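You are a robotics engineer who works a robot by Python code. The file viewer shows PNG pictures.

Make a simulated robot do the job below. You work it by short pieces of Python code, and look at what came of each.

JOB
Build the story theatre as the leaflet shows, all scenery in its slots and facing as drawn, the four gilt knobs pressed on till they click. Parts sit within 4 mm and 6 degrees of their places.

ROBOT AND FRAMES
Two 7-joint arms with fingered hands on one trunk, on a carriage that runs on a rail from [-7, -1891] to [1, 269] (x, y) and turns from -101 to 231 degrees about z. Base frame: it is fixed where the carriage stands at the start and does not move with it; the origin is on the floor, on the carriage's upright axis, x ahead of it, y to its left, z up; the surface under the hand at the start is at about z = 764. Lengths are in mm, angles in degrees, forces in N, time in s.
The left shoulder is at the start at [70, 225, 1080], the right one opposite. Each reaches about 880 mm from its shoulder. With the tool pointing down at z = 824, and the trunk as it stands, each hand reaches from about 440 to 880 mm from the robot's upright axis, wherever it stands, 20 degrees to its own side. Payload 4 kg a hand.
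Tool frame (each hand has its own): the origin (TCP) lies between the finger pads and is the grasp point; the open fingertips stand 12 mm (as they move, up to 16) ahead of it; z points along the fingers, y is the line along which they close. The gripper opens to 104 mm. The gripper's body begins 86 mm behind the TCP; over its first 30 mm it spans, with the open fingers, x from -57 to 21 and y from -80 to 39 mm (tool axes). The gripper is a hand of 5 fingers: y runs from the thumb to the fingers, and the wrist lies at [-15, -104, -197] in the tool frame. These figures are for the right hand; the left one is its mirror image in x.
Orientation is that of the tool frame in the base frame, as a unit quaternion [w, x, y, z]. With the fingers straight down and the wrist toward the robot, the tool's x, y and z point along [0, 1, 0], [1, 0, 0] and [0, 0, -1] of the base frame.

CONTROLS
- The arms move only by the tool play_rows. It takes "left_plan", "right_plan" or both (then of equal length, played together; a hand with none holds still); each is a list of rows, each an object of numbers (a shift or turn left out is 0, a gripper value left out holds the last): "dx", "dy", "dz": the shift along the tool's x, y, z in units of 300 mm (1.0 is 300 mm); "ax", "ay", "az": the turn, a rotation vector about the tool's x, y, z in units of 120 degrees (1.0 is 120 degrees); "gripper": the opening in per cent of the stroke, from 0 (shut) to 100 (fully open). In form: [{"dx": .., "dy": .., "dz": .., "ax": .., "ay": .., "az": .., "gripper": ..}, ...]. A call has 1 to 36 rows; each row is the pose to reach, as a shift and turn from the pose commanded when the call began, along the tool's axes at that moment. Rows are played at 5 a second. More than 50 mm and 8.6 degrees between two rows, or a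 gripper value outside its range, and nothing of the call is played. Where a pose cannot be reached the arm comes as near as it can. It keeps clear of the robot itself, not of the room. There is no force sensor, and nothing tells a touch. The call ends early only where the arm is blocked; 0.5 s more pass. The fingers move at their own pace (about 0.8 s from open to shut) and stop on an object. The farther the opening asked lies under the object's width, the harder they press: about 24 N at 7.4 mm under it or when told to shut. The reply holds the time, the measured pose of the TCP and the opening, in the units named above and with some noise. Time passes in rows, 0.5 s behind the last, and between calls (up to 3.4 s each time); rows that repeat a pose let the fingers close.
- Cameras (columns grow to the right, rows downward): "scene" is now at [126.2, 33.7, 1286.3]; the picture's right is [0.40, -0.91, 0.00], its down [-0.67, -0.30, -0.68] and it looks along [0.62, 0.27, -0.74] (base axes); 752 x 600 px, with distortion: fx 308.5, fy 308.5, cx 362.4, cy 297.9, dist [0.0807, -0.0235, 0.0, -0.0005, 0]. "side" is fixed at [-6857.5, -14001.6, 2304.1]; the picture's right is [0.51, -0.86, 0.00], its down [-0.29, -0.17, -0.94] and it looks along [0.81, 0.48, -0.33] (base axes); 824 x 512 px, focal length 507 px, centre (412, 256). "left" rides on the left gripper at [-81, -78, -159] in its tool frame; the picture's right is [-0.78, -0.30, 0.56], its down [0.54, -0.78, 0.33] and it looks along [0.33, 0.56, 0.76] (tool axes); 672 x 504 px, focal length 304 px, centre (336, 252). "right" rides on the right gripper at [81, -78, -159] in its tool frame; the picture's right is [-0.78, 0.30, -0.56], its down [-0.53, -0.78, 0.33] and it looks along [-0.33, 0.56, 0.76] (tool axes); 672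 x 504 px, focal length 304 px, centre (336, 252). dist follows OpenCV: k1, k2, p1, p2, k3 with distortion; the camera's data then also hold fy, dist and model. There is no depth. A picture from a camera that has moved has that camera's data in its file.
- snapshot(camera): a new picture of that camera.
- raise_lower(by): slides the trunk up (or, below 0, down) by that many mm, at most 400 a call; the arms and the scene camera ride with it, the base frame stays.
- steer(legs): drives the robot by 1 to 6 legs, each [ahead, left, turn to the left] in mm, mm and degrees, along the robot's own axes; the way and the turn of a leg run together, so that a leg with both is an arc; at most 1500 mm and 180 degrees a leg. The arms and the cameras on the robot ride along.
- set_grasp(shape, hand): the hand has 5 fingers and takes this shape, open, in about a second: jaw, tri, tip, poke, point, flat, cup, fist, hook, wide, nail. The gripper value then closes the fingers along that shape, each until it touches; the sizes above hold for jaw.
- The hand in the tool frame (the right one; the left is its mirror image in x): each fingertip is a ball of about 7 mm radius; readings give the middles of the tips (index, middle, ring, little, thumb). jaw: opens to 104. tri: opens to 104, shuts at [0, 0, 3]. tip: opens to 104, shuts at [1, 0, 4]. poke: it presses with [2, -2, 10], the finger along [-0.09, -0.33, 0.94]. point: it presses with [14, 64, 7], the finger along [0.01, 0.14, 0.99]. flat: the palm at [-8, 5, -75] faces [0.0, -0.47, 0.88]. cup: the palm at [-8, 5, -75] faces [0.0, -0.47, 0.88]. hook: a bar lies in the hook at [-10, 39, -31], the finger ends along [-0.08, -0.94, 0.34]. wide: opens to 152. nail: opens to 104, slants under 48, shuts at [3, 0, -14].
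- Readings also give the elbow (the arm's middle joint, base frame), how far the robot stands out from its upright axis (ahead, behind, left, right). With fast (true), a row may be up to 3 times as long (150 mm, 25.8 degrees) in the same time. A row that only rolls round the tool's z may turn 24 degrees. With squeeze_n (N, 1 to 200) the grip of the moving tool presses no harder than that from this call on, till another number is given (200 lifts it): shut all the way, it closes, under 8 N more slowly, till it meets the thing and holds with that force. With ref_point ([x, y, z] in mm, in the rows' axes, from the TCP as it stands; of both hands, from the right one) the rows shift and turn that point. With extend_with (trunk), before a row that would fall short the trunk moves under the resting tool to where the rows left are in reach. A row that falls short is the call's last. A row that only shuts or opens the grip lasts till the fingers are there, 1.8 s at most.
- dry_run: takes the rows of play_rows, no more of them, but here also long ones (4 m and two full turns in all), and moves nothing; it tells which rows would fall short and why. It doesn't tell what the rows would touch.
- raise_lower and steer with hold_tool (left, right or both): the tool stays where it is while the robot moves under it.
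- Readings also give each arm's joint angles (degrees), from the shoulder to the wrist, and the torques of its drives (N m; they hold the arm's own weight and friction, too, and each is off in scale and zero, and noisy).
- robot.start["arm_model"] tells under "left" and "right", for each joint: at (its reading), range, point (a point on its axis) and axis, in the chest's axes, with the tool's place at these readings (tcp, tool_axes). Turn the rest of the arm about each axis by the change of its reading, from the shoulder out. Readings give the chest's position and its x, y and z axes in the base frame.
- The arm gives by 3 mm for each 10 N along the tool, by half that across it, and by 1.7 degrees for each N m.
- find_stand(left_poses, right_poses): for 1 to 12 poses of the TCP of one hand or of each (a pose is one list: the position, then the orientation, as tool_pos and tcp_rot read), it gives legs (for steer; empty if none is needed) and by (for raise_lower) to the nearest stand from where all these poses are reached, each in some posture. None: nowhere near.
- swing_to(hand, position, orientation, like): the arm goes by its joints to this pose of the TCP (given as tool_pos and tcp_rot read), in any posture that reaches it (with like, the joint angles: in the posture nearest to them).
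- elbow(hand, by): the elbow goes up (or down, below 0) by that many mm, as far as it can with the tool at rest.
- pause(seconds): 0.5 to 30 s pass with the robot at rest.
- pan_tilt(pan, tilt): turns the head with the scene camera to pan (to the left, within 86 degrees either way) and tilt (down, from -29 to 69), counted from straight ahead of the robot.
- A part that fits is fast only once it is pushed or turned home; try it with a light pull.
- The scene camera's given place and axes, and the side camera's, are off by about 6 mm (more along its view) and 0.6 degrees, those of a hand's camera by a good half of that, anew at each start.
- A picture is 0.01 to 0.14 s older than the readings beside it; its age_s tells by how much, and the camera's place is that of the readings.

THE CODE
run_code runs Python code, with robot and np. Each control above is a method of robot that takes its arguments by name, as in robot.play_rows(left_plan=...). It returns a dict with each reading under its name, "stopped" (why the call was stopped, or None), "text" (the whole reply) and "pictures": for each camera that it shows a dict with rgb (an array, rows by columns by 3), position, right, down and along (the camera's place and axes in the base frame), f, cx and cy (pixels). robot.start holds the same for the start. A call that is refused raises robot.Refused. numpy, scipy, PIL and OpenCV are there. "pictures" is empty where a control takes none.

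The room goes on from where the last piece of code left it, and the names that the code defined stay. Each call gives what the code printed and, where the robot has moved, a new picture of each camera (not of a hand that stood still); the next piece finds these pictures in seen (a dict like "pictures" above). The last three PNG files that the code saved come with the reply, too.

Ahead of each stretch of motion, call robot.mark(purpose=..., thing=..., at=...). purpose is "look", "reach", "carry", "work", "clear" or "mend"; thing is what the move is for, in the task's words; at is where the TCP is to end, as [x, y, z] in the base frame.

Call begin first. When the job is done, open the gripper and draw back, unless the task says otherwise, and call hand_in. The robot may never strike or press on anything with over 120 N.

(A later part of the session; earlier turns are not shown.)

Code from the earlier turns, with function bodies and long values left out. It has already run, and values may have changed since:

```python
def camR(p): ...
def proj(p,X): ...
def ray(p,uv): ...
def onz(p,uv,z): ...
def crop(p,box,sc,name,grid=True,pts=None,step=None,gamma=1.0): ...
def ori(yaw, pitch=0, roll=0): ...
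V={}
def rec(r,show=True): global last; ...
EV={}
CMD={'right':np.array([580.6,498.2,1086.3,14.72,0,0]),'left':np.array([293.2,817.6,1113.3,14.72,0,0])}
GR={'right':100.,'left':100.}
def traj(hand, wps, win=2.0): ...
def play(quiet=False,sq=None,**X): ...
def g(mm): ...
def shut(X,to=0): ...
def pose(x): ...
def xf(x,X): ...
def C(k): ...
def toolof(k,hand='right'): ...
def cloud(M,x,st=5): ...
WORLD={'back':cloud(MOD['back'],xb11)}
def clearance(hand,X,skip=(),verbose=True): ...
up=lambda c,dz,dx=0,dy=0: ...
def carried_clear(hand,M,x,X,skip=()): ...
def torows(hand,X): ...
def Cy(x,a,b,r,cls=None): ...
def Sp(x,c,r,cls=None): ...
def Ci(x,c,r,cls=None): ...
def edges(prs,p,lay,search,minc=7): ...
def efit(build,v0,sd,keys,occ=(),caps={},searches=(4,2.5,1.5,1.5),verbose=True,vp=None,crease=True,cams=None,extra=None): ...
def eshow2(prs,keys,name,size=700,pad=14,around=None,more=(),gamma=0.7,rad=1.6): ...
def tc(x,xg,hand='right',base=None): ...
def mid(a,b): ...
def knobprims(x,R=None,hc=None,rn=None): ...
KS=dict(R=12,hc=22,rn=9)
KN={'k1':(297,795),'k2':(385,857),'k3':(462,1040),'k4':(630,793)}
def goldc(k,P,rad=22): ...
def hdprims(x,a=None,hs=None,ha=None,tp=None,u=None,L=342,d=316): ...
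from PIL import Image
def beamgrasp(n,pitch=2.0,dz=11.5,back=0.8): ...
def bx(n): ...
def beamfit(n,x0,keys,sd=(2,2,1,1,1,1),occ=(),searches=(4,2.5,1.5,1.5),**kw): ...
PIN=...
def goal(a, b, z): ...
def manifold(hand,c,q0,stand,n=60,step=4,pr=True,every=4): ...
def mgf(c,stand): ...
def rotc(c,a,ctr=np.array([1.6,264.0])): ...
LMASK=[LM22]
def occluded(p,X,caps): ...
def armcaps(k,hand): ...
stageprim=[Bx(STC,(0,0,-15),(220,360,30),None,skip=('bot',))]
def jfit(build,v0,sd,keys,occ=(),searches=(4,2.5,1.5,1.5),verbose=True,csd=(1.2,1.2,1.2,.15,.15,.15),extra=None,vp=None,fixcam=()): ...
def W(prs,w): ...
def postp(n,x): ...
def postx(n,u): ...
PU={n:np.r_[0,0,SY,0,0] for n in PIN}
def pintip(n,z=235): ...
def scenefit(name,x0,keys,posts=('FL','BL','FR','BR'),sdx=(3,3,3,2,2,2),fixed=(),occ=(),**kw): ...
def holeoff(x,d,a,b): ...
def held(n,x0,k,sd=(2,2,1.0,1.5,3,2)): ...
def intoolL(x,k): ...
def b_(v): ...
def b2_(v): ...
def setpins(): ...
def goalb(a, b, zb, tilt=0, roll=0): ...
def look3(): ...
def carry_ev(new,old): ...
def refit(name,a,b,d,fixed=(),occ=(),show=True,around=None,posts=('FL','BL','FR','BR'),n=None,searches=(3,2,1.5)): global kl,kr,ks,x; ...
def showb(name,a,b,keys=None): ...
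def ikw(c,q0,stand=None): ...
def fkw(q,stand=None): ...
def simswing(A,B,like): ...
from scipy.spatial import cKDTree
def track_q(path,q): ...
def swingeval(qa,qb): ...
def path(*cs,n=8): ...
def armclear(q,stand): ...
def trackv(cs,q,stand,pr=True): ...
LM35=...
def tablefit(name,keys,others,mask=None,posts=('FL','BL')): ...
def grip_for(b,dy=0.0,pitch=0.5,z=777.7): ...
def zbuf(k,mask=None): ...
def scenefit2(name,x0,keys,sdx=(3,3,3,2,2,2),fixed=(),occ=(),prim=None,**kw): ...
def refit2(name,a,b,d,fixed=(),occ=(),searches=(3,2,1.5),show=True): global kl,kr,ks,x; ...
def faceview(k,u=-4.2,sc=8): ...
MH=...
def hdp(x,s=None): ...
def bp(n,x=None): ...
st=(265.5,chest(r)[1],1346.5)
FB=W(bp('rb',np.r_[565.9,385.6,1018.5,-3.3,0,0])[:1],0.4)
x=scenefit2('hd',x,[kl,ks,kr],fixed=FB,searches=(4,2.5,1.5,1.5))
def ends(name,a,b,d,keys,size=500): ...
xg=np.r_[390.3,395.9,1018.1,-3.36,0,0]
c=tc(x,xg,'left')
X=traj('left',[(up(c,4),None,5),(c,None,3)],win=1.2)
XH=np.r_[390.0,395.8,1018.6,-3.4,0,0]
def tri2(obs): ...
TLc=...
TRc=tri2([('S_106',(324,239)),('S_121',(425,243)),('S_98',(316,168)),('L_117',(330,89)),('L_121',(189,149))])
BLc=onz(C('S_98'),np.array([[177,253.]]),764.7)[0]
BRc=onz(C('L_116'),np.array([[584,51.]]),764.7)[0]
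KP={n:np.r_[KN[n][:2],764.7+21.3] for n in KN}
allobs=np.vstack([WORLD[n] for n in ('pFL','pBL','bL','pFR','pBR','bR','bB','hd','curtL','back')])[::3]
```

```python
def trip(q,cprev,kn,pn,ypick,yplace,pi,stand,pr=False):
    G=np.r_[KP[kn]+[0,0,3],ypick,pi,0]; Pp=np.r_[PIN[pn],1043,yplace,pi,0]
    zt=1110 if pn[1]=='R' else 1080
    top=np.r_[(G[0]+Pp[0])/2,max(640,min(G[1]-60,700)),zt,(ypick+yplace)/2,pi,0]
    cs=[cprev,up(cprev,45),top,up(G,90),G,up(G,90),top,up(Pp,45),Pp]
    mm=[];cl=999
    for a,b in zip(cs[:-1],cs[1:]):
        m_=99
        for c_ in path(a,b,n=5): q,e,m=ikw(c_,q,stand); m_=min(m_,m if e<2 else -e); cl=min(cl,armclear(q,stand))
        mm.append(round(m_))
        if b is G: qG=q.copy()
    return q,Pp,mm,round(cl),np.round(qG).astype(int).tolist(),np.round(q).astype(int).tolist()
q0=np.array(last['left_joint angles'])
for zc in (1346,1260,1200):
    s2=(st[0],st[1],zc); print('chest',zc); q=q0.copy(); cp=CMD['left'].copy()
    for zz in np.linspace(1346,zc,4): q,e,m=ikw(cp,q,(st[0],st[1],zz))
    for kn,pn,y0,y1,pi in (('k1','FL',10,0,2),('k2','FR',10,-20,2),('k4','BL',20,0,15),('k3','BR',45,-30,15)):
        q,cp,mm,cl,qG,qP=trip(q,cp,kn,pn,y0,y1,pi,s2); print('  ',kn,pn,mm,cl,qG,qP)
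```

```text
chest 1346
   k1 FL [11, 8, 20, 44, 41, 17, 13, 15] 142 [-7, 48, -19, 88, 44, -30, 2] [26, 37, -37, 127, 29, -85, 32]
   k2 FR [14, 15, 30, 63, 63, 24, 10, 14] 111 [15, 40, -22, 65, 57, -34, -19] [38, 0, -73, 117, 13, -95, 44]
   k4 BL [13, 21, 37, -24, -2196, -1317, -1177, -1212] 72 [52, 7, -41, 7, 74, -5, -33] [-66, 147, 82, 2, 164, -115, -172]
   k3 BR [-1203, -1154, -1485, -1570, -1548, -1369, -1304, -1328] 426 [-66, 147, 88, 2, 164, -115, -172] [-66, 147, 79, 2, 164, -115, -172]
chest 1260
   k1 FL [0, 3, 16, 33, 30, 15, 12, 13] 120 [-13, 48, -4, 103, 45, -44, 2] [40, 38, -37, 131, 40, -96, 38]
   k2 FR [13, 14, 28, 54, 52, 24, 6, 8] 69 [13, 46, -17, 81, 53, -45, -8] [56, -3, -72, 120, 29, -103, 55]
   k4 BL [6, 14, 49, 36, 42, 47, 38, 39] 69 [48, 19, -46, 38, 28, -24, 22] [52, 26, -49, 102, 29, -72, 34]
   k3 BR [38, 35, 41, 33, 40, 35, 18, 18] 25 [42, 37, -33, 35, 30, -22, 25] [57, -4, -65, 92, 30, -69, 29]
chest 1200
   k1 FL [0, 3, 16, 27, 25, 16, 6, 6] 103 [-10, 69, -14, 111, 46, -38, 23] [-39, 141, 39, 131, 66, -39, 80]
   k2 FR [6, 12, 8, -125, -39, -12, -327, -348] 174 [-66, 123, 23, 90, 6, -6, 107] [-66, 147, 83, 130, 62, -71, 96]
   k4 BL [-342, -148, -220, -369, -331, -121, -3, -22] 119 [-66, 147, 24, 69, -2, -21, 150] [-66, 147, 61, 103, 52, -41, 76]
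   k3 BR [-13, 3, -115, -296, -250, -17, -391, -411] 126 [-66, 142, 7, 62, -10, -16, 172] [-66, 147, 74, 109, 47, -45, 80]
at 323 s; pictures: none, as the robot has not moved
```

```python
def knobgrip(n,yaw,pitch):
    # camera-based tool pose that puts the ball's middle between the tips
    T=ori(yaw,pitch,0); return np.r_[KP[n]-T@np.array([0,-1.3,3.2]),yaw,pitch,0]
GK=knobgrip('k1',5,2); cK=GK-np.r_[1.2,-0.6,-0.4,0,0,0]
c0=CMD['left'].copy()
X0=np.array([np.r_[up(c0,1.0),g(26)]]); GR0=GR['left']; GR['left']=g(26)
X=np.vstack([X0,traj('left',[(up(c0,56,0,10),None,26),(np.r_[385,600,1092,0,2,0],g(34),44),(np.r_[325,750,985,4,2,0],g(34),44),(up(cK,70,3,-3),g(34),42),(up(cK,28),g(34),24)],win=2.2)]); GR['left']=GR0
print(np.round(X,1)); clearance('left',X[2:])
def armcheck(X):
    q=np.array(last['left_joint angles']); cl=[]
    for a in X: q,e,m=ikw(a,q); cl.append((round(armclear(q,st)),round(m if e<2 else -e)))
    print('arm clearance',min(a for a,b in cl),'margin',min(b for a,b in cl),np.round(q)); return min(a for a,b in cl)
ok=armcheck(X)>40
rr=robot.dry_run(left_plan=torows('left',X)); print(rr['text'])
if 'every row' in rr['text'] and ok:
    robot.mark(purpose='reach',thing='gilt knob',at=[float(v) for v in GK[:3]])
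    r=play(left=X)
    kl,ks,kr=look3()
```

```text
[[ 391.   396.7 1044.1   -3.1    3.3   -0.8   25. ]
 [ 391.   397.7 1048.8   -3.1    3.3   -0.8   25. ]
 [ 391.   400.6 1064.6   -3.1    3.3   -0.8   25. ]
 [ 390.9  409.4 1085.2   -3.     3.3   -0.7   25.2]
 [ 390.2  433.6 1096.    -2.7    3.1   -0.7   26.1]
 [ 389.   472.4 1096.7   -2.1    2.9   -0.5   27.6]
 [ 387.7  514.4 1095.2   -1.4    2.6   -0.3   29.3]
 [ 386.3  556.4 1093.5   -0.7    2.3   -0.2   30.9]
 [ 381.7  595.8 1085.9    0.     2.1   -0.1   32.2]
 [ 372.3  631.2 1069.4    0.8    2.    -0.    32.7]
 [ 359.4  663.9 1046.4    1.7    2.     0.    32.7]
 [ 346.4  696.5 1023.2    2.6    2.     0.    32.7]
 [ 333.6  727.7  999.     3.4    2.     0.    32.7]
 [ 322.4  751.3  969.6    4.     2.     0.    32.7]
 [ 312.8  766.4  934.5    4.4    2.     0.    32.7]
 [ 303.9  778.5  897.4    4.7    2.     0.    32.7]
 [ 297.   787.5  864.3    4.9    2.     0.    32.7]
 [ 293.2  792.2  837.8    5.     2.     0.    32.7]
 [ 292.1  793.4  822.9    5.     2.     0.    32.7]
 [ 291.7  793.8  817.6    5.     2.     0.    32.7]]
clearance (mm,row,part): {'hd': (5.9, 0, 4)}
arm clearance 134 margin 10 [ -7.  52. -18.  92.  52. -31.  -5.]
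every row is in reach
left fingertips at the last pose, as now bent (base frame): [[299.0, 784.0, 814.0], [298.0, 803.0, 814.0], [282.0, 817.0, 883.0], [279.0, 829.0, 889.0], [281.0, 792.0, 814.0]]
left t 327.6 cmd [291.71 793.76 817.64   5.     2.     0.  ] 
  meas-cmd [-0.81 -0.46  0.26 -0.13  0.1  -0.25] open 34.0 q [-6.7, 53.1, -19.2, 91.8, 52.1, -30.4, -3.5] 
  tq [5.9, 11.42, 5.8, 4.39, -0.2, 0.7, 0.0] chest z 1346.7 elbow [-110.2, 750.3, 1135.7] 
  tips [[-9.2, 24.6, 4.0], [8.6, 23.6, 4.7], [24.5, -6.7, -55.8], [35.7, -8.5, -62.3], [0.1, -25.4, 3.5]]
at 328 s; pictures: scene, left, side
```

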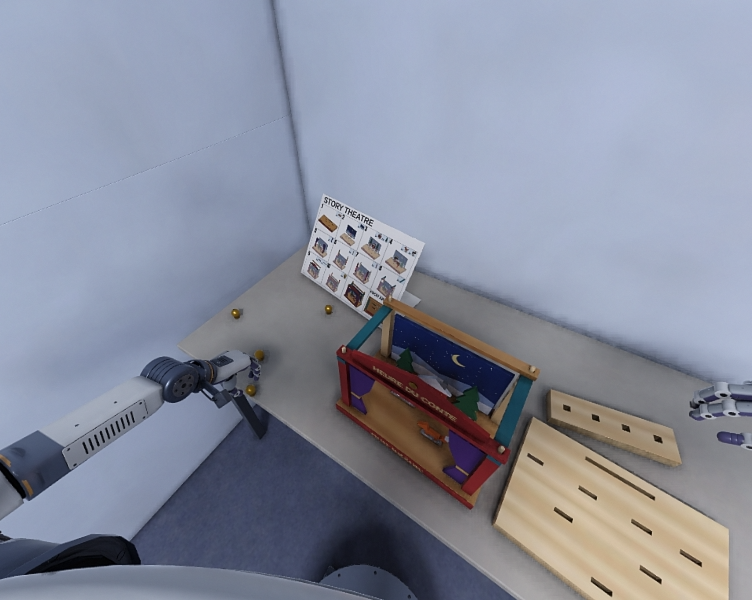

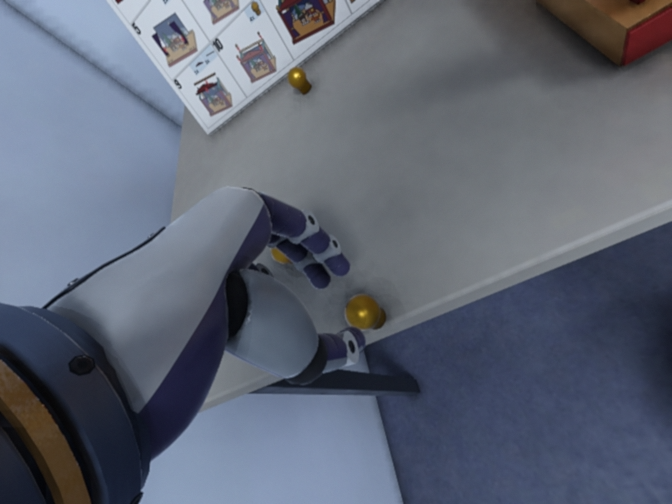

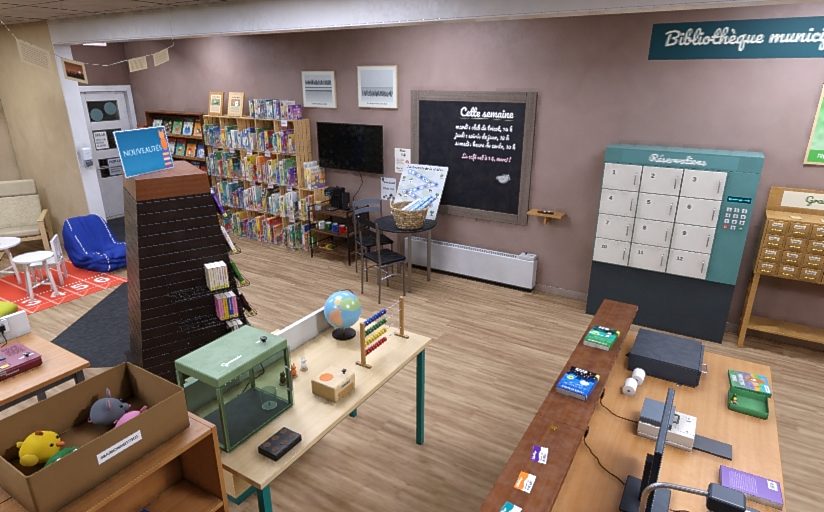

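```python
def kx(n): return np.r_[KN[n][:2],764.7,0,0,0]
def knobtable(n,keys,others):
    zbuf(keys[0],LM35)
    def build(v):
        o=knobprims(np.r_[v[0],v[1],764.7,0,0,0])
        for m in others: o=o+knobprims(kx(m))
        for m in ('FL','BL'): o=o+postp(m,postx(m,PU[m]))
        return o+W(list(stageprim),0.6)
    v=jfit(build,KN[n][:2],[1,1],keys,searches=(5,3,1.5,1.5))
    t=toolof(keys[0],'left'); print(n,np.round(v,2),'was',KN[n][:2],'tool',np.round(t,2),'tool-cmd',np.round(t-CMD['left'],2))
    KP[n][:2]=v; eshow2(jfit.prs[:2],keys[:1],'a.png',size=800,around=[KP[n]+[25,25,25],KP[n]-[25,25,25]],pad=20,rad=1.3); return t
t=knobtable('k1',[kl,ks],['k4'])
GK=knobgrip('k1',t[3],t[4]); print(GK-t)
```

```text
{'L_122': (89, 0.28), 'S_122': (174, 0.1)}
   L_122 [-0.31  1.05  1.15  0.09 -0.06  0.01]
   S_122 [ 0.25  0.36 -0.18 -0.06 -0.03 -0.  ]
k1 [291.84 792.98] was [291.72 793.06] tool [292.59 792.88 818.51   4.88   2.09  -0.15] tool-cmd [ 0.88 -0.88  0.86 -0.12  0.09 -0.15]
[  0.43   0.2  -29.26   0.     0.     0.15]
at 328 s; pictures: a.png
```

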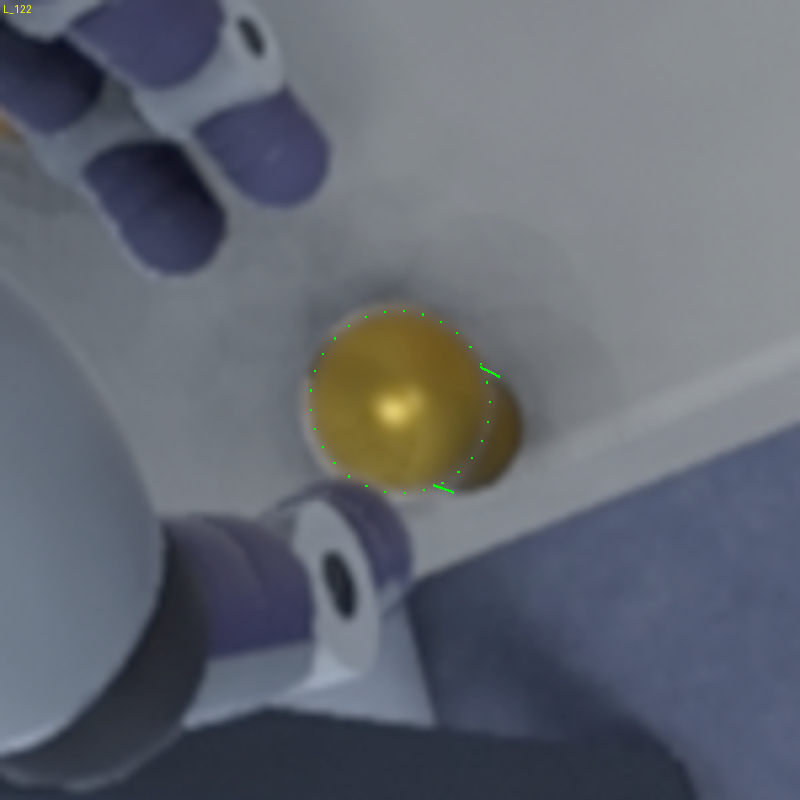

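```python
c=CMD['left'].copy(); c[:3]+=(GK-t)[:3]
X=shut(traj('left',[(c,None,11)],win=1.5))
r=play(left=X,sq=7)
kl,ks,kr=look3()
crop(V[kl],(280,240,400,360),8,'a.png',gamma=0.7)
```

```text
left t 330.1 cmd [292.14 793.96 788.38   5.     2.     0.  ] 
  meas-cmd [-1.14 -1.26 -0.18 -0.05  0.1  -0.25] open 19.1 q [-4.6, 50.5, -22.2, 86.2, 53.6, -27.2, -7.5] 
  tq [6.27, 11.66, 5.17, 4.69, -0.03, 0.67, 0.0] chest z 1346.7 elbow [-104.4, 743.4, 1125.5] 
  tips [[-8.6, 15.9, 3.7], [9.6, 15.9, 3.8], [25.1, -6.9, -57.4], [36.2, -8.1, -62.5], [0.3, -18.2, 3.0]]
at 330 s; pictures: scene, left, side, a.png
```

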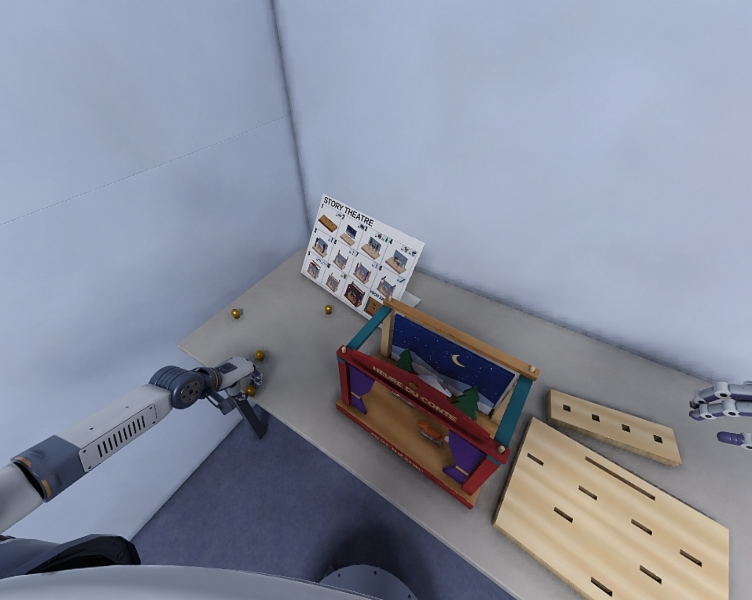

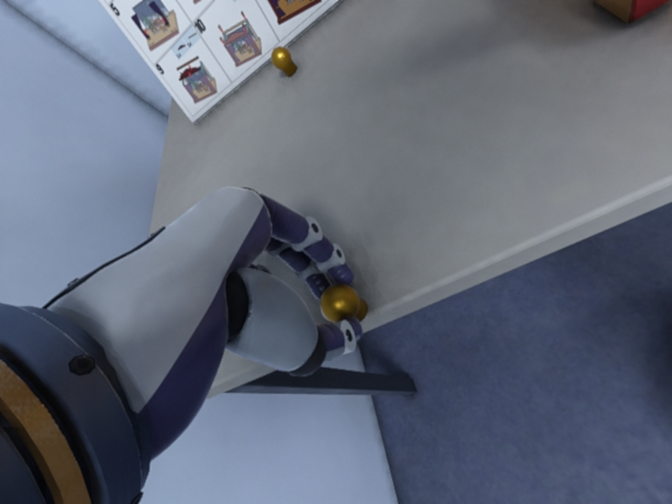

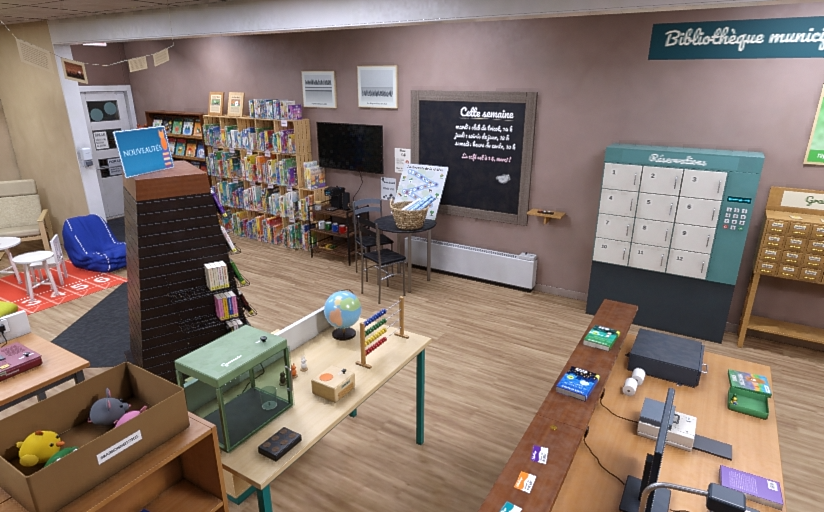

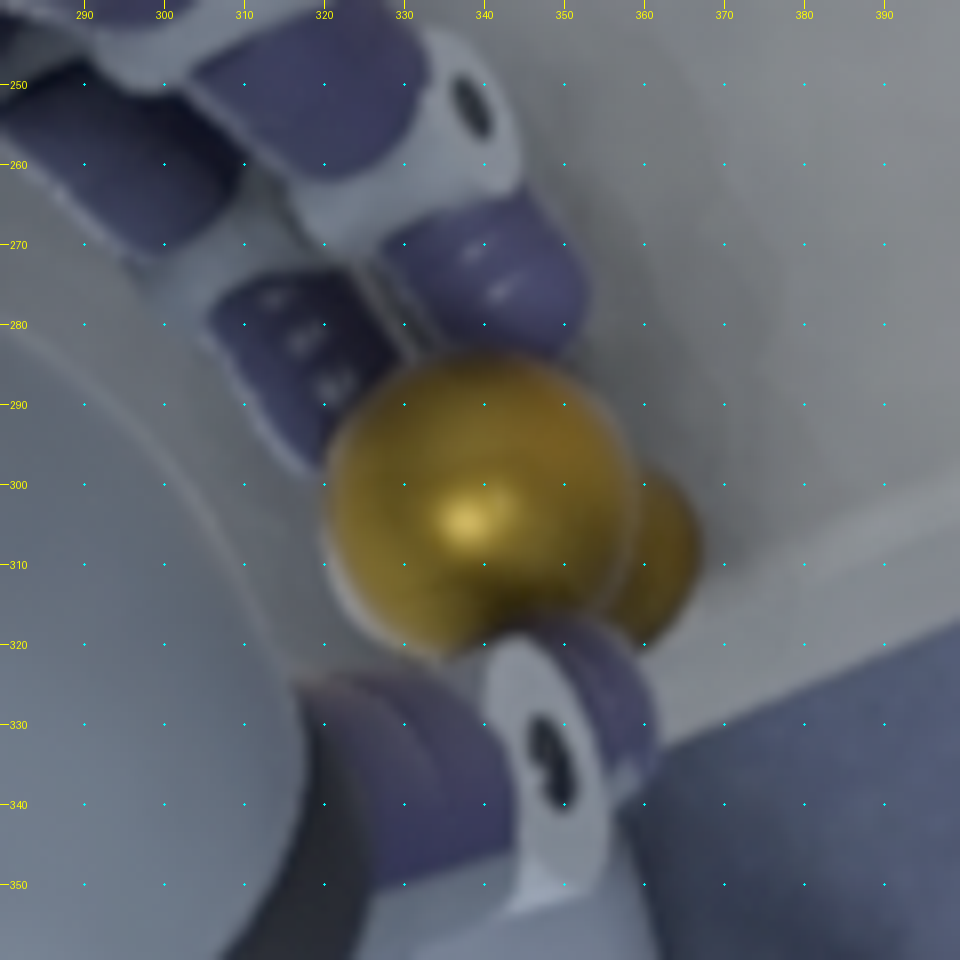

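```python
KS.update(R=12.2,rn=8.8)
def kpose(u):  # u: ball centre, leanY, leanX -> pose of the base
    x_=np.r_[u[:3],0,u[3],u[4]]; return np.r_[xf(x_,[(0,0,-21.3)])[0],0,u[3],u[4]]
def kprims(u,R=None,rn=None):
    x_=kpose(u); R=R or KS['R']; rn=rn or KS['rn']
    o=[Sp(x_,(0,0,21.3),R,None),Cy(x_,(0,0,0.3),(0,0,13),rn,'gold'),Ci(x_,(0,0,0),rn)]; return o
LMK=[(0,300),(42,300),(158,223),(218,182),(258,186),(277,196),(318,217),(347,248),(356,277),(340,276),(322,284),(312,296),(312,306),(319,324),(336,326),(338,315),(354,313),(365,328),(360,350),(329,363),(303,377),(270,370),(229,353),(204,410),(154,464),(139,504),(0,504)]
LMASK[0]=LMK; zbuf(kl,LMK); EV[kl]=EV['L_122'].copy()
v=efit(lambda v:kprims(np.r_[v[0],v[1],786.0,v[2],v[3]],R=v[4],rn=v[5]),[*KP['k1'][:2],0,0,12.2,8.8],[2,2,4,4,.5,.3],[kl],caps={kl:[None]},searches=(3,2,1.5,1.5))
u=np.r_[v[0],v[1],786.0,v[2],v[3]]; KS.update(R=v[4],rn=v[5])
def uin(u,k):
    p=C(k); Rc=camR(p); ax=pose(kpose(u))[1][:,2]; return Rc.T@(u[:3]-p['position']),Rc.T@ax
def ufrom(ih,k):
    p=C(k); Rc=camR(p); ax=Rc@ih[1]; return np.r_[p['position']+Rc@ih[0],np.degrees(np.arctan2(ax[0],ax[2])),-np.degrees(np.arcsin(ax[1]))]
def utool(u,k):
    t=toolof(k,'left'); T=ori(*t[3:]); ax=pose(kpose(u))[1][:,2]; a=T.T@ax; return np.round(np.r_[T.T@(u[:3]-t[:3]),np.degrees(np.arcsin(a[:2]))],2)
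print(utool(u,kl),toolof(kl,'left')-CMD['left'])
eshow2(kprims(u),[kl],'a.png',size=800,around=[u[:3]+[20,20,20],u[:3]-[20,20,20]],pad=20,rad=1.6)
setpins(); print(PIN)
```

```text
{'L_123': (66, 0.3)}
  v [291.92 795.14  -2.71  -1.07  12.94   8.67] sd [0.11 0.09 0.58 1.02 0.06 0.22]
[ 1.01 -1.58  3.34  1.25 -0.49] [ 1.32  0.29  1.01 -0.13  0.12 -0.04]
{'BL': array([575.73, 544.09]), 'BR': array([556.28, 228.36]), 'FL': array([399.25, 553.65]), 'FR': array([380.62, 237.84])}
at 330 s; pictures: a.png
```

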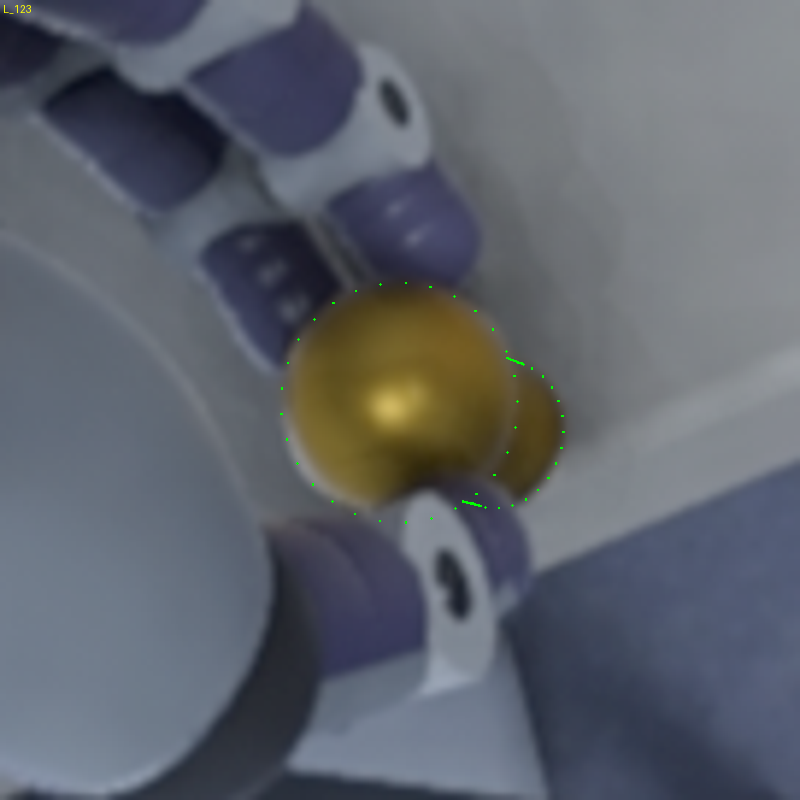

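```python
KS.update(R=12.6,rn=8.8)
MK={'parts':[([(-9,0),(9,0),(12,21),(0,34),(-12,21)],20,'gold')],'paint':[]}
OFF=np.array([0.6,-1.5,3.3])
def knobcmd(pn,zbase,yaw,pitch,roll=0,corr_=(1.0,-0.8,0.3)):
    T=ori(yaw,pitch,roll); return np.r_[np.r_[PIN[pn],zbase+21.3]-T@OFF-np.array(corr_),yaw,pitch,roll]
cH=knobcmd('FR',1039,-15,2); c0=CMD['left'].copy(); ih=uin(u,kl)
X=traj('left',[(up(c0,40),None,22),(np.r_[340,760,990,3,2,0],None,42),(np.r_[430,620,1085,-4,2,0],None,42),(np.r_[455,440,1088,-12,2,0],None,44),(np.r_[435,300,1086,-15,2,0],None,42),(up(cH,14,6,4),None,30),(cH,None,12)],win=2.2)
print(np.round(X,1)); clearance('left',X); cc=carried_clear('left',MK,kpose(u),X); ok=armcheck(X)>40
rr=robot.dry_run(left_plan=torows('left',np.vstack([X,np.r_[up(cH,-26),0]]))); print(rr['text'])
if 'every row' in rr['text'] and ok:
    robot.mark(purpose='carry',thing='gilt knob',at=[float(v) for v in up(cH,-20.4)[:3]])
    r=play(left=X)
    kl,ks,kr=look3(); u=ufrom(ih,kl)
    eshow2(kprims(u)+postp('FR',postx('FR',PU['FR'])),[kl,ks,kr],'a.png',size=640,around=[u[:3]+[20,20,20],u[:3]-[20,20,50]],pad=8,rad=1.2)
```

```text
[[ 292.1  794.   793.3    5.     2.     0.     0. ]
 [ 292.2  793.9  807.1    5.     2.     0.     0. ]
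 [ 295.3  791.7  832.3    4.9    2.     0.     0. ]
 [ 303.1  786.2  865.1    4.5    2.     0.     0. ]
 [ 314.2  778.3  902.9    4.1    2.     0.     0. ]
 [ 325.4  770.3  940.8    3.6    2.     0.     0. ]
 [ 338.   758.7  975.7    3.     2.     0.     0. ]
 [ 353.7  738.2 1003.1    1.9    2.     0.     0. ]
 [ 372.3  709.8 1024.1    0.5    2.     0.     0. ]
 [ 391.2  680.3 1044.1   -1.     2.     0.     0. ]
 [ 410.1  650.8 1064.    -2.5    2.     0.     0. ]
 [ 425.5  617.9 1078.7   -4.     2.     0.     0. ]
 [ 435.4  579.9 1085.4   -5.8    2.     0.     0. ]
 [ 441.4  538.2 1086.4   -7.6    2.     0.     0. ]
 [ 447.2  496.3 1087.1   -9.5    2.     0.     0. ]
 [ 451.2  454.7 1087.6  -11.2    2.     0.     0. ]
 [ 450.5  413.9 1087.5  -12.5    2.     0.     0. ]
 [ 445.6  373.9 1087.1  -13.4    2.     0.     0. ]
 [ 439.5  334.4 1086.4  -14.3    2.     0.     0. ]
 [ 429.4  300.8 1084.9  -14.8    2.     0.     0. ]
 [ 414.   274.6 1082.2  -15.     2.     0.     0. ]
 [ 397.2  254.5 1078.2  -15.     2.     0.     0. ]
 [ 386.   242.2 1071.7  -15.     2.     0.     0. ]
 [ 381.8  238.4 1065.7  -15.     2.     0.     0. ]
 [ 380.8  237.7 1063.4  -15.     2.     0.     0. ]]
clearance (mm,row,part): {'hd': (17.8, 24, 2), 'pFR': (20.2, 24, 4)}
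carried clearance {'pFR': (1.9, 23), 'bR': (16.6, 24), 'hd': (4.4, 24)}
arm clearance 112 margin 13 [  37.   -4.  -71.  118.    9. -102.   46.]
every row is in reach
left fingertips at the last pose, as now bent (base frame): [[394.0, 224.0, 1033.0], [399.0, 242.0, 1033.0], [379.0, 263.0, 1094.0], [379.0, 275.0, 1099.0], [364.0, 242.0, 1033.0]]
left t 335.4 cmd [ 380.8   237.7  1063.35  -15.      2.      0.  ] 
  meas-cmd [ 0.1  -0.1  -2.75  0.3  -0.05  0.09] open 17.8 q [45.0, -1.3, -76.6, 117.6, 15.3, -99.8, 55.1] 
  tq [10.58, -4.47, 4.85, 4.83, -0.76, 0.38, 0.06] chest z 1347.4 elbow [225.9, 561.0, 1111.8] 
  tips [[-8.6, 15.5, 4.1], [8.9, 15.1, 4.0], [24.5, -5.1, -66.0], [36.8, -4.9, -70.2], [0.2, -18.2, 3.3]]
at 335 s; pictures: scene, left, side, a.png
```

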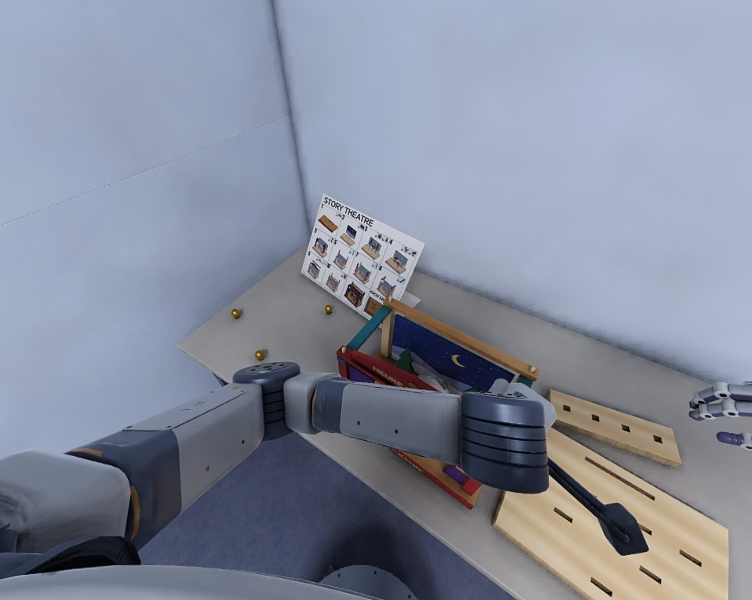

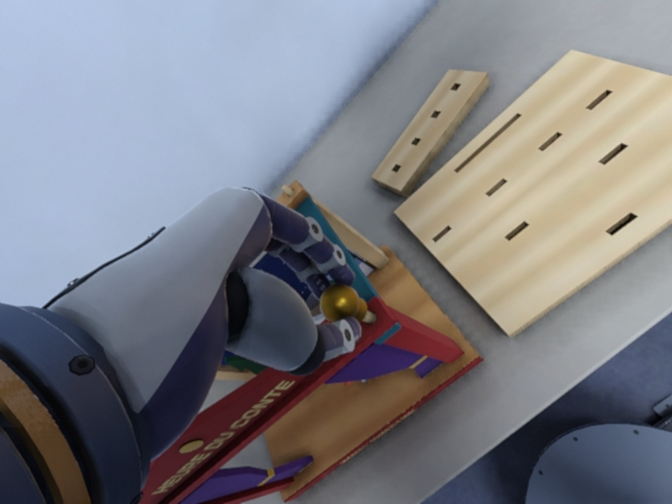

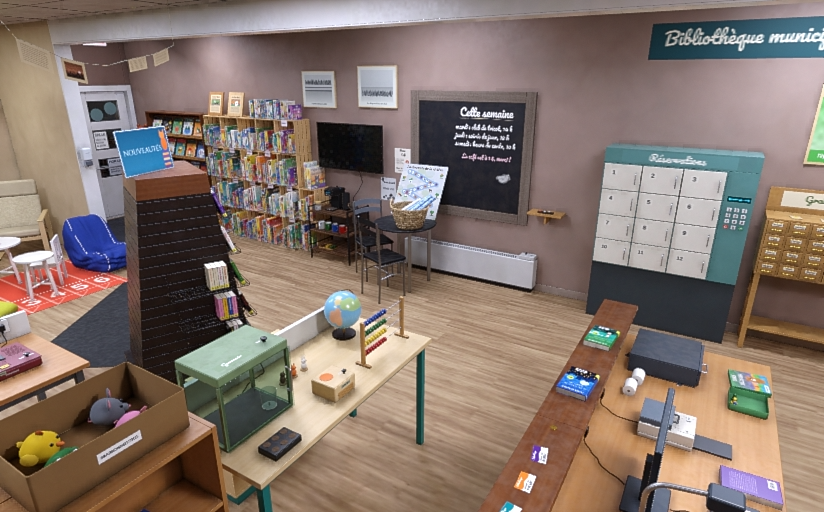

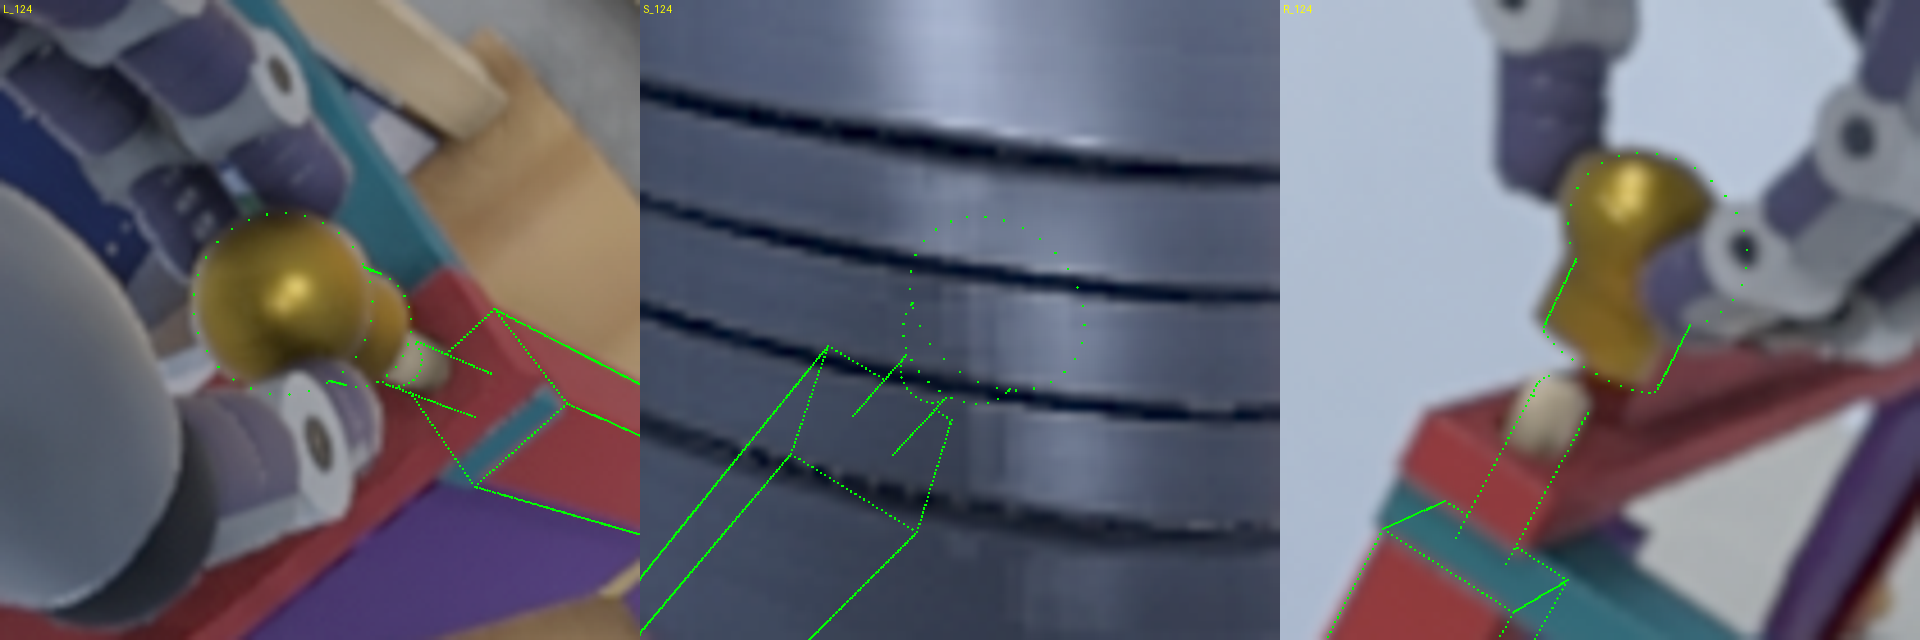

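```python
FR_={'hd':np.r_[390.0,395.8,1018.6,-3.4,0],'rb':np.r_[566.0,385.9,1018.5,-3.4,0]}
def longx(w): return np.r_[w[:4],0,w[4]]
def endz(n,pn): return xf(longx(FR_[n]),[(0,158*(1 if pn[1]=='L' else -1),0)])[0]
DONE={}
def frameprims(v):
    o=hdp(longx(v[:5])); o=[p for p in o if p['t']!='cir']; return o+bp('rb',longx(v[5:10]))[:1]
def knobfit(pn,u0,keys,sdu=(2,2,2,4,4),searches=(3,2,1.5),free=0.3,show=True):
    nu=len(u0)
    fixed=[]
    for m,uu in DONE.items():
        if m!=pn: fixed+=[dict(p,cls='occ') for p in kprims(uu)[:2]]
    v0=np.r_[u0,FR_['hd'],FR_['rb']]; sd=np.r_[sdu[:nu],[1,1,free,.4,free/3]*2]
    v=scenefit2(None,v0,keys,sdx=sd,prim=lambda v:(W(kprims(v[:5]),1.3) if nu else [])+frameprims(v[nu:]),searches=searches,fixed=fixed)
    FR_['hd']=v[nu:nu+5].copy(); FR_['rb']=v[nu+5:nu+10].copy()
    if nu:
        u=v[:5]; b=kpose(u)[:3]; e=endz('hd' if pn[0]=='F' else 'rb',pn)
        print('  KNOB base-pintip',np.round(b-pintip(pn,236),2),'base over beam',round(b[2]-e[2],2),'beam top',round(e[2],2),'lean',np.round(u[3:],1),'in tool',utool(u,keys[0]),'tool-cmd',np.round(toolof(keys[0],'left')-CMD['left'],2))
        if show: eshow2([p for p in jfit.prs if p.get('cls')!='occ'],keys,'a.png',size=600,around=[u[:3]+[18,18,16],np.r_[u[:2]-18,1005]],pad=6,rad=1.3)
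        return u
EV[kr]=EV['R_121'].copy(); EV[ks]=EV['S_121'].copy()
u=knobfit('FR',u,[kl,kr,ks],searches=(4,2.5,1.5,1.5))
```

```text
{'L_124': (589, 0.18), 'R_124': (671, 0.41), 'S_124': (305, 0.13)}
   L_124 [-0.54  0.52 -0.3   0.    0.03  0.16]
   R_124 [-0.74  0.88  0.97 -0.01 -0.09 -0.21]
   S_124 [-0.17  0.12 -0.15 -0.02 -0.05 -0.05]
  piece [ 381.48  237.36 1058.96   -0.78    3.81  389.91  395.56 1018.71   -3.61    0.02  565.32  385.86 1018.26   -3.2     0.02] sd [0.27 0.32 0.2  0.57 0.44 0.23 0.32 0.2  0.07 0.08 0.29 0.36 0.24 0.09 0.08]
   {'FL': [399.5, 553.5], 'BL': [575.7, 543.7], 'FR': [381.3, 238.7], 'BR': [556.9, 228.5]} {'L': [487.56, 548.46, -93.17], 'R': [469.15, 233.77, -93.34]}
  KNOB base-pintip [0.48 0.1  7.11] base over beam 19.06 beam top 1018.65 lean [-0.8  3.8] in tool [ 0.66 -1.44  2.17 -3.74  2.18] tool-cmd [ 1.82 -1.33 -2.18  0.29 -0.02  0.14]
at 335 s; pictures: a.png
```

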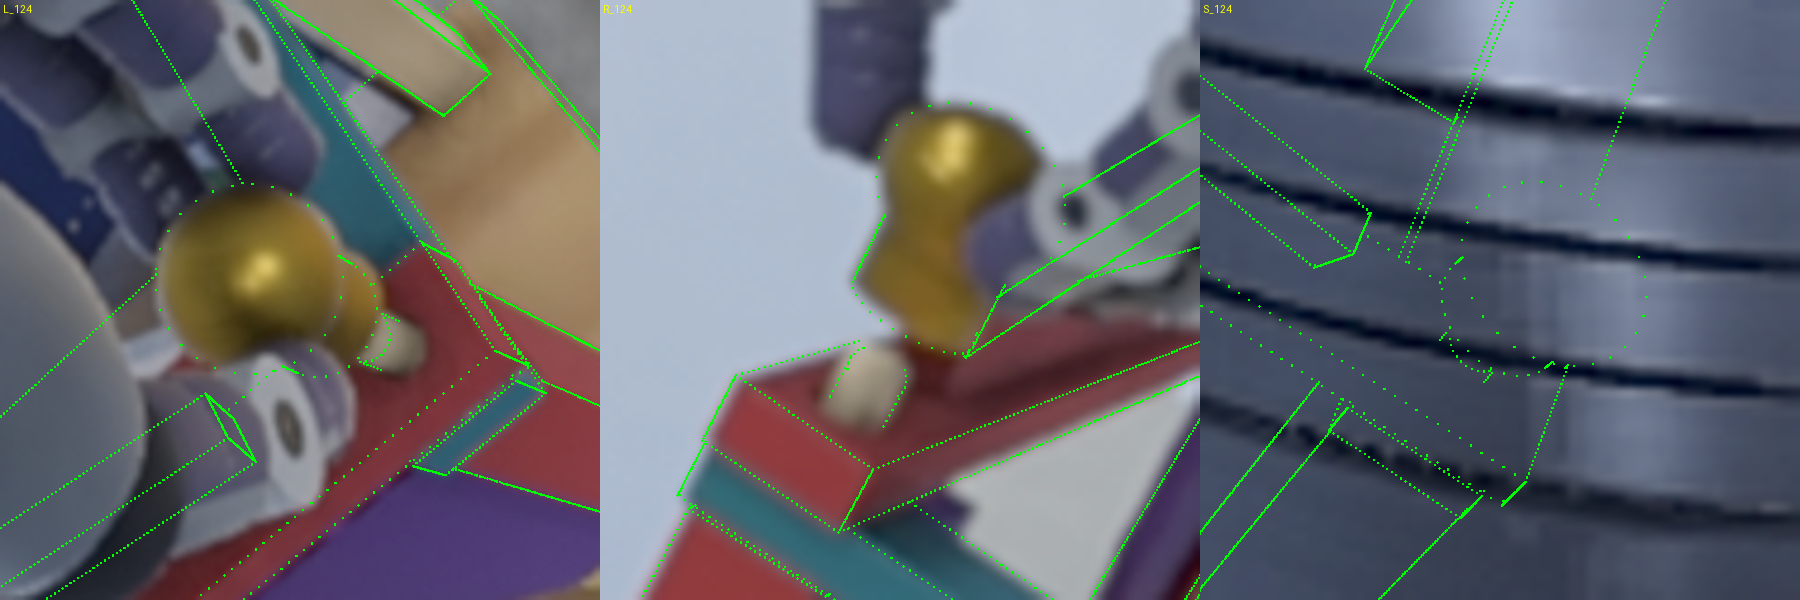

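```python
ims=[crop(V[k],(305,270,385,335),11,None,gamma=0.7,step=5) for k in ('L_123',kl)]; Wd=Image.new('RGB',(1760,715)); [Wd.paste(im,(880*i,0)) for i,im in enumerate(ims)]; Wd.save('a.png')
uv=proj(C(kr),u[:3])[0].astype(int); crop(V[kr],(uv[0]-35,uv[1]-25,uv[0]+30,uv[1]+50),13,'b.png',gamma=0.7,step=5)
```

```text
at 335 s; pictures: a.png, b.png
```

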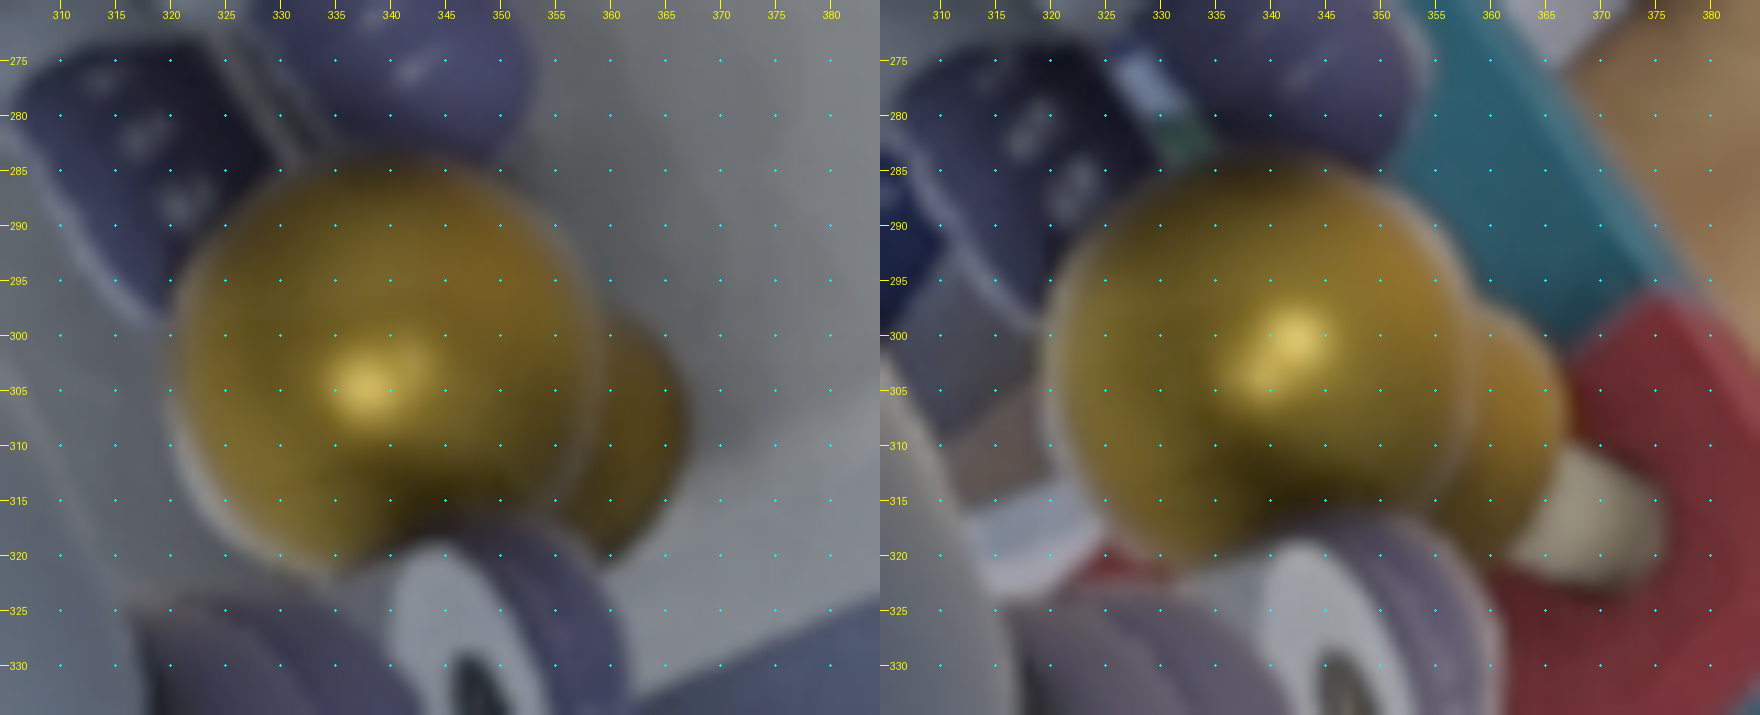

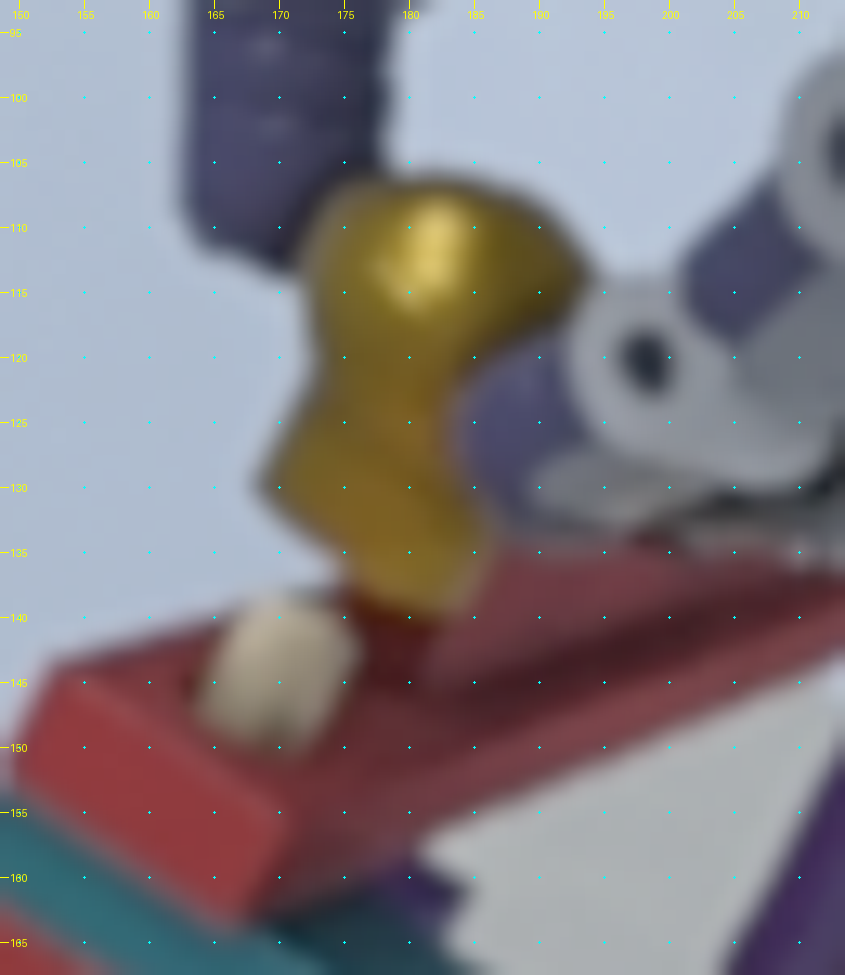

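```python
edges0=edges if 'edges0' not in globals() else edges0
def edges(prs,p,lay,search,minc=7):
    return edges0(prs,p,[(i,e,t,'s' if (k=='h' and prs[i].get('cls')=='gold') else k) for i,e,t,k in lay],search,minc)
def kprims(u,R=None,rn=None):
    x_=kpose(u); R=R or KS['R']; rn=rn or KS['rn']
    return [Sp(x_,(0,0,21.3),R,None),Cy(x_,(0,0,0.3),(0,0,13),rn,'gold'),Ci(x_,(0,0,0),rn,'gold')]
KS.update(R=12.5,rn=8.9)
for k,u0 in (('L_123',np.r_[291.9,795,786,0,0]),(kl,np.r_[u[:3],0,0])):
    uu=efit(lambda v:kprims(v),u0,[2,2,0.5,4,4],[k],caps={k:[None]},searches=(3,2,1.5,1.5)); print(utool(uu,k))
u=knobfit('FR',uu,[kl,kr],searches=(2.5,1.5,1.5))
```

```text
{'L_123': (65, 0.45)}
  v [292.09 795.25 786.47  -1.87  -1.28] sd [0.27 0.27 0.43 0.67 0.58]
[ 1.11 -1.39  2.88  1.39  0.37]
   {'L_124': (63, 0.5)}
  v [ 381.82  237.84 1058.73   -0.89   -1.62] sd [0.34 0.19 0.44 0.75 0.53]
[ 1.21 -1.23  2.41  1.47  0.7 ]
   {'L_124': (585, 0.17), 'R_124': (673, 0.4)}
   L_124 [-0.53  0.65 -0.38 -0.01  0.03  0.15]
   R_124 [-0.77  0.85  1.01 -0.01 -0.08 -0.22]
  piece [ 381.44  237.39 1059.13   -1.63   -0.35  389.85  395.61 1018.78   -3.6     0.04  565.37  385.93 1018.18   -3.24    0.03] sd [0.28 0.34 0.19 0.52 0.44 0.25 0.34 0.21 0.07 0.08 0.3  0.39 0.24 0.1  0.08]
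   {'FL': [399.6, 553.2], 'BL': [575.8, 543.6], 'FR': [381.3, 238.8], 'BR': [557.0, 228.7]} {'L': [487.64, 548.45, -93.13], 'R': [469.19, 233.82, -93.34]}
  KNOB base-pintip [ 0.77 -1.51  7.24] base over beam 19.19 beam top 1018.66 lean [-1.6 -0.4] in tool [ 0.59 -1.46  1.9   0.06  0.32] tool-cmd [ 1.84 -1.24 -2.26  0.29 -0.02  0.13]
at 335 s; pictures: a.png
```

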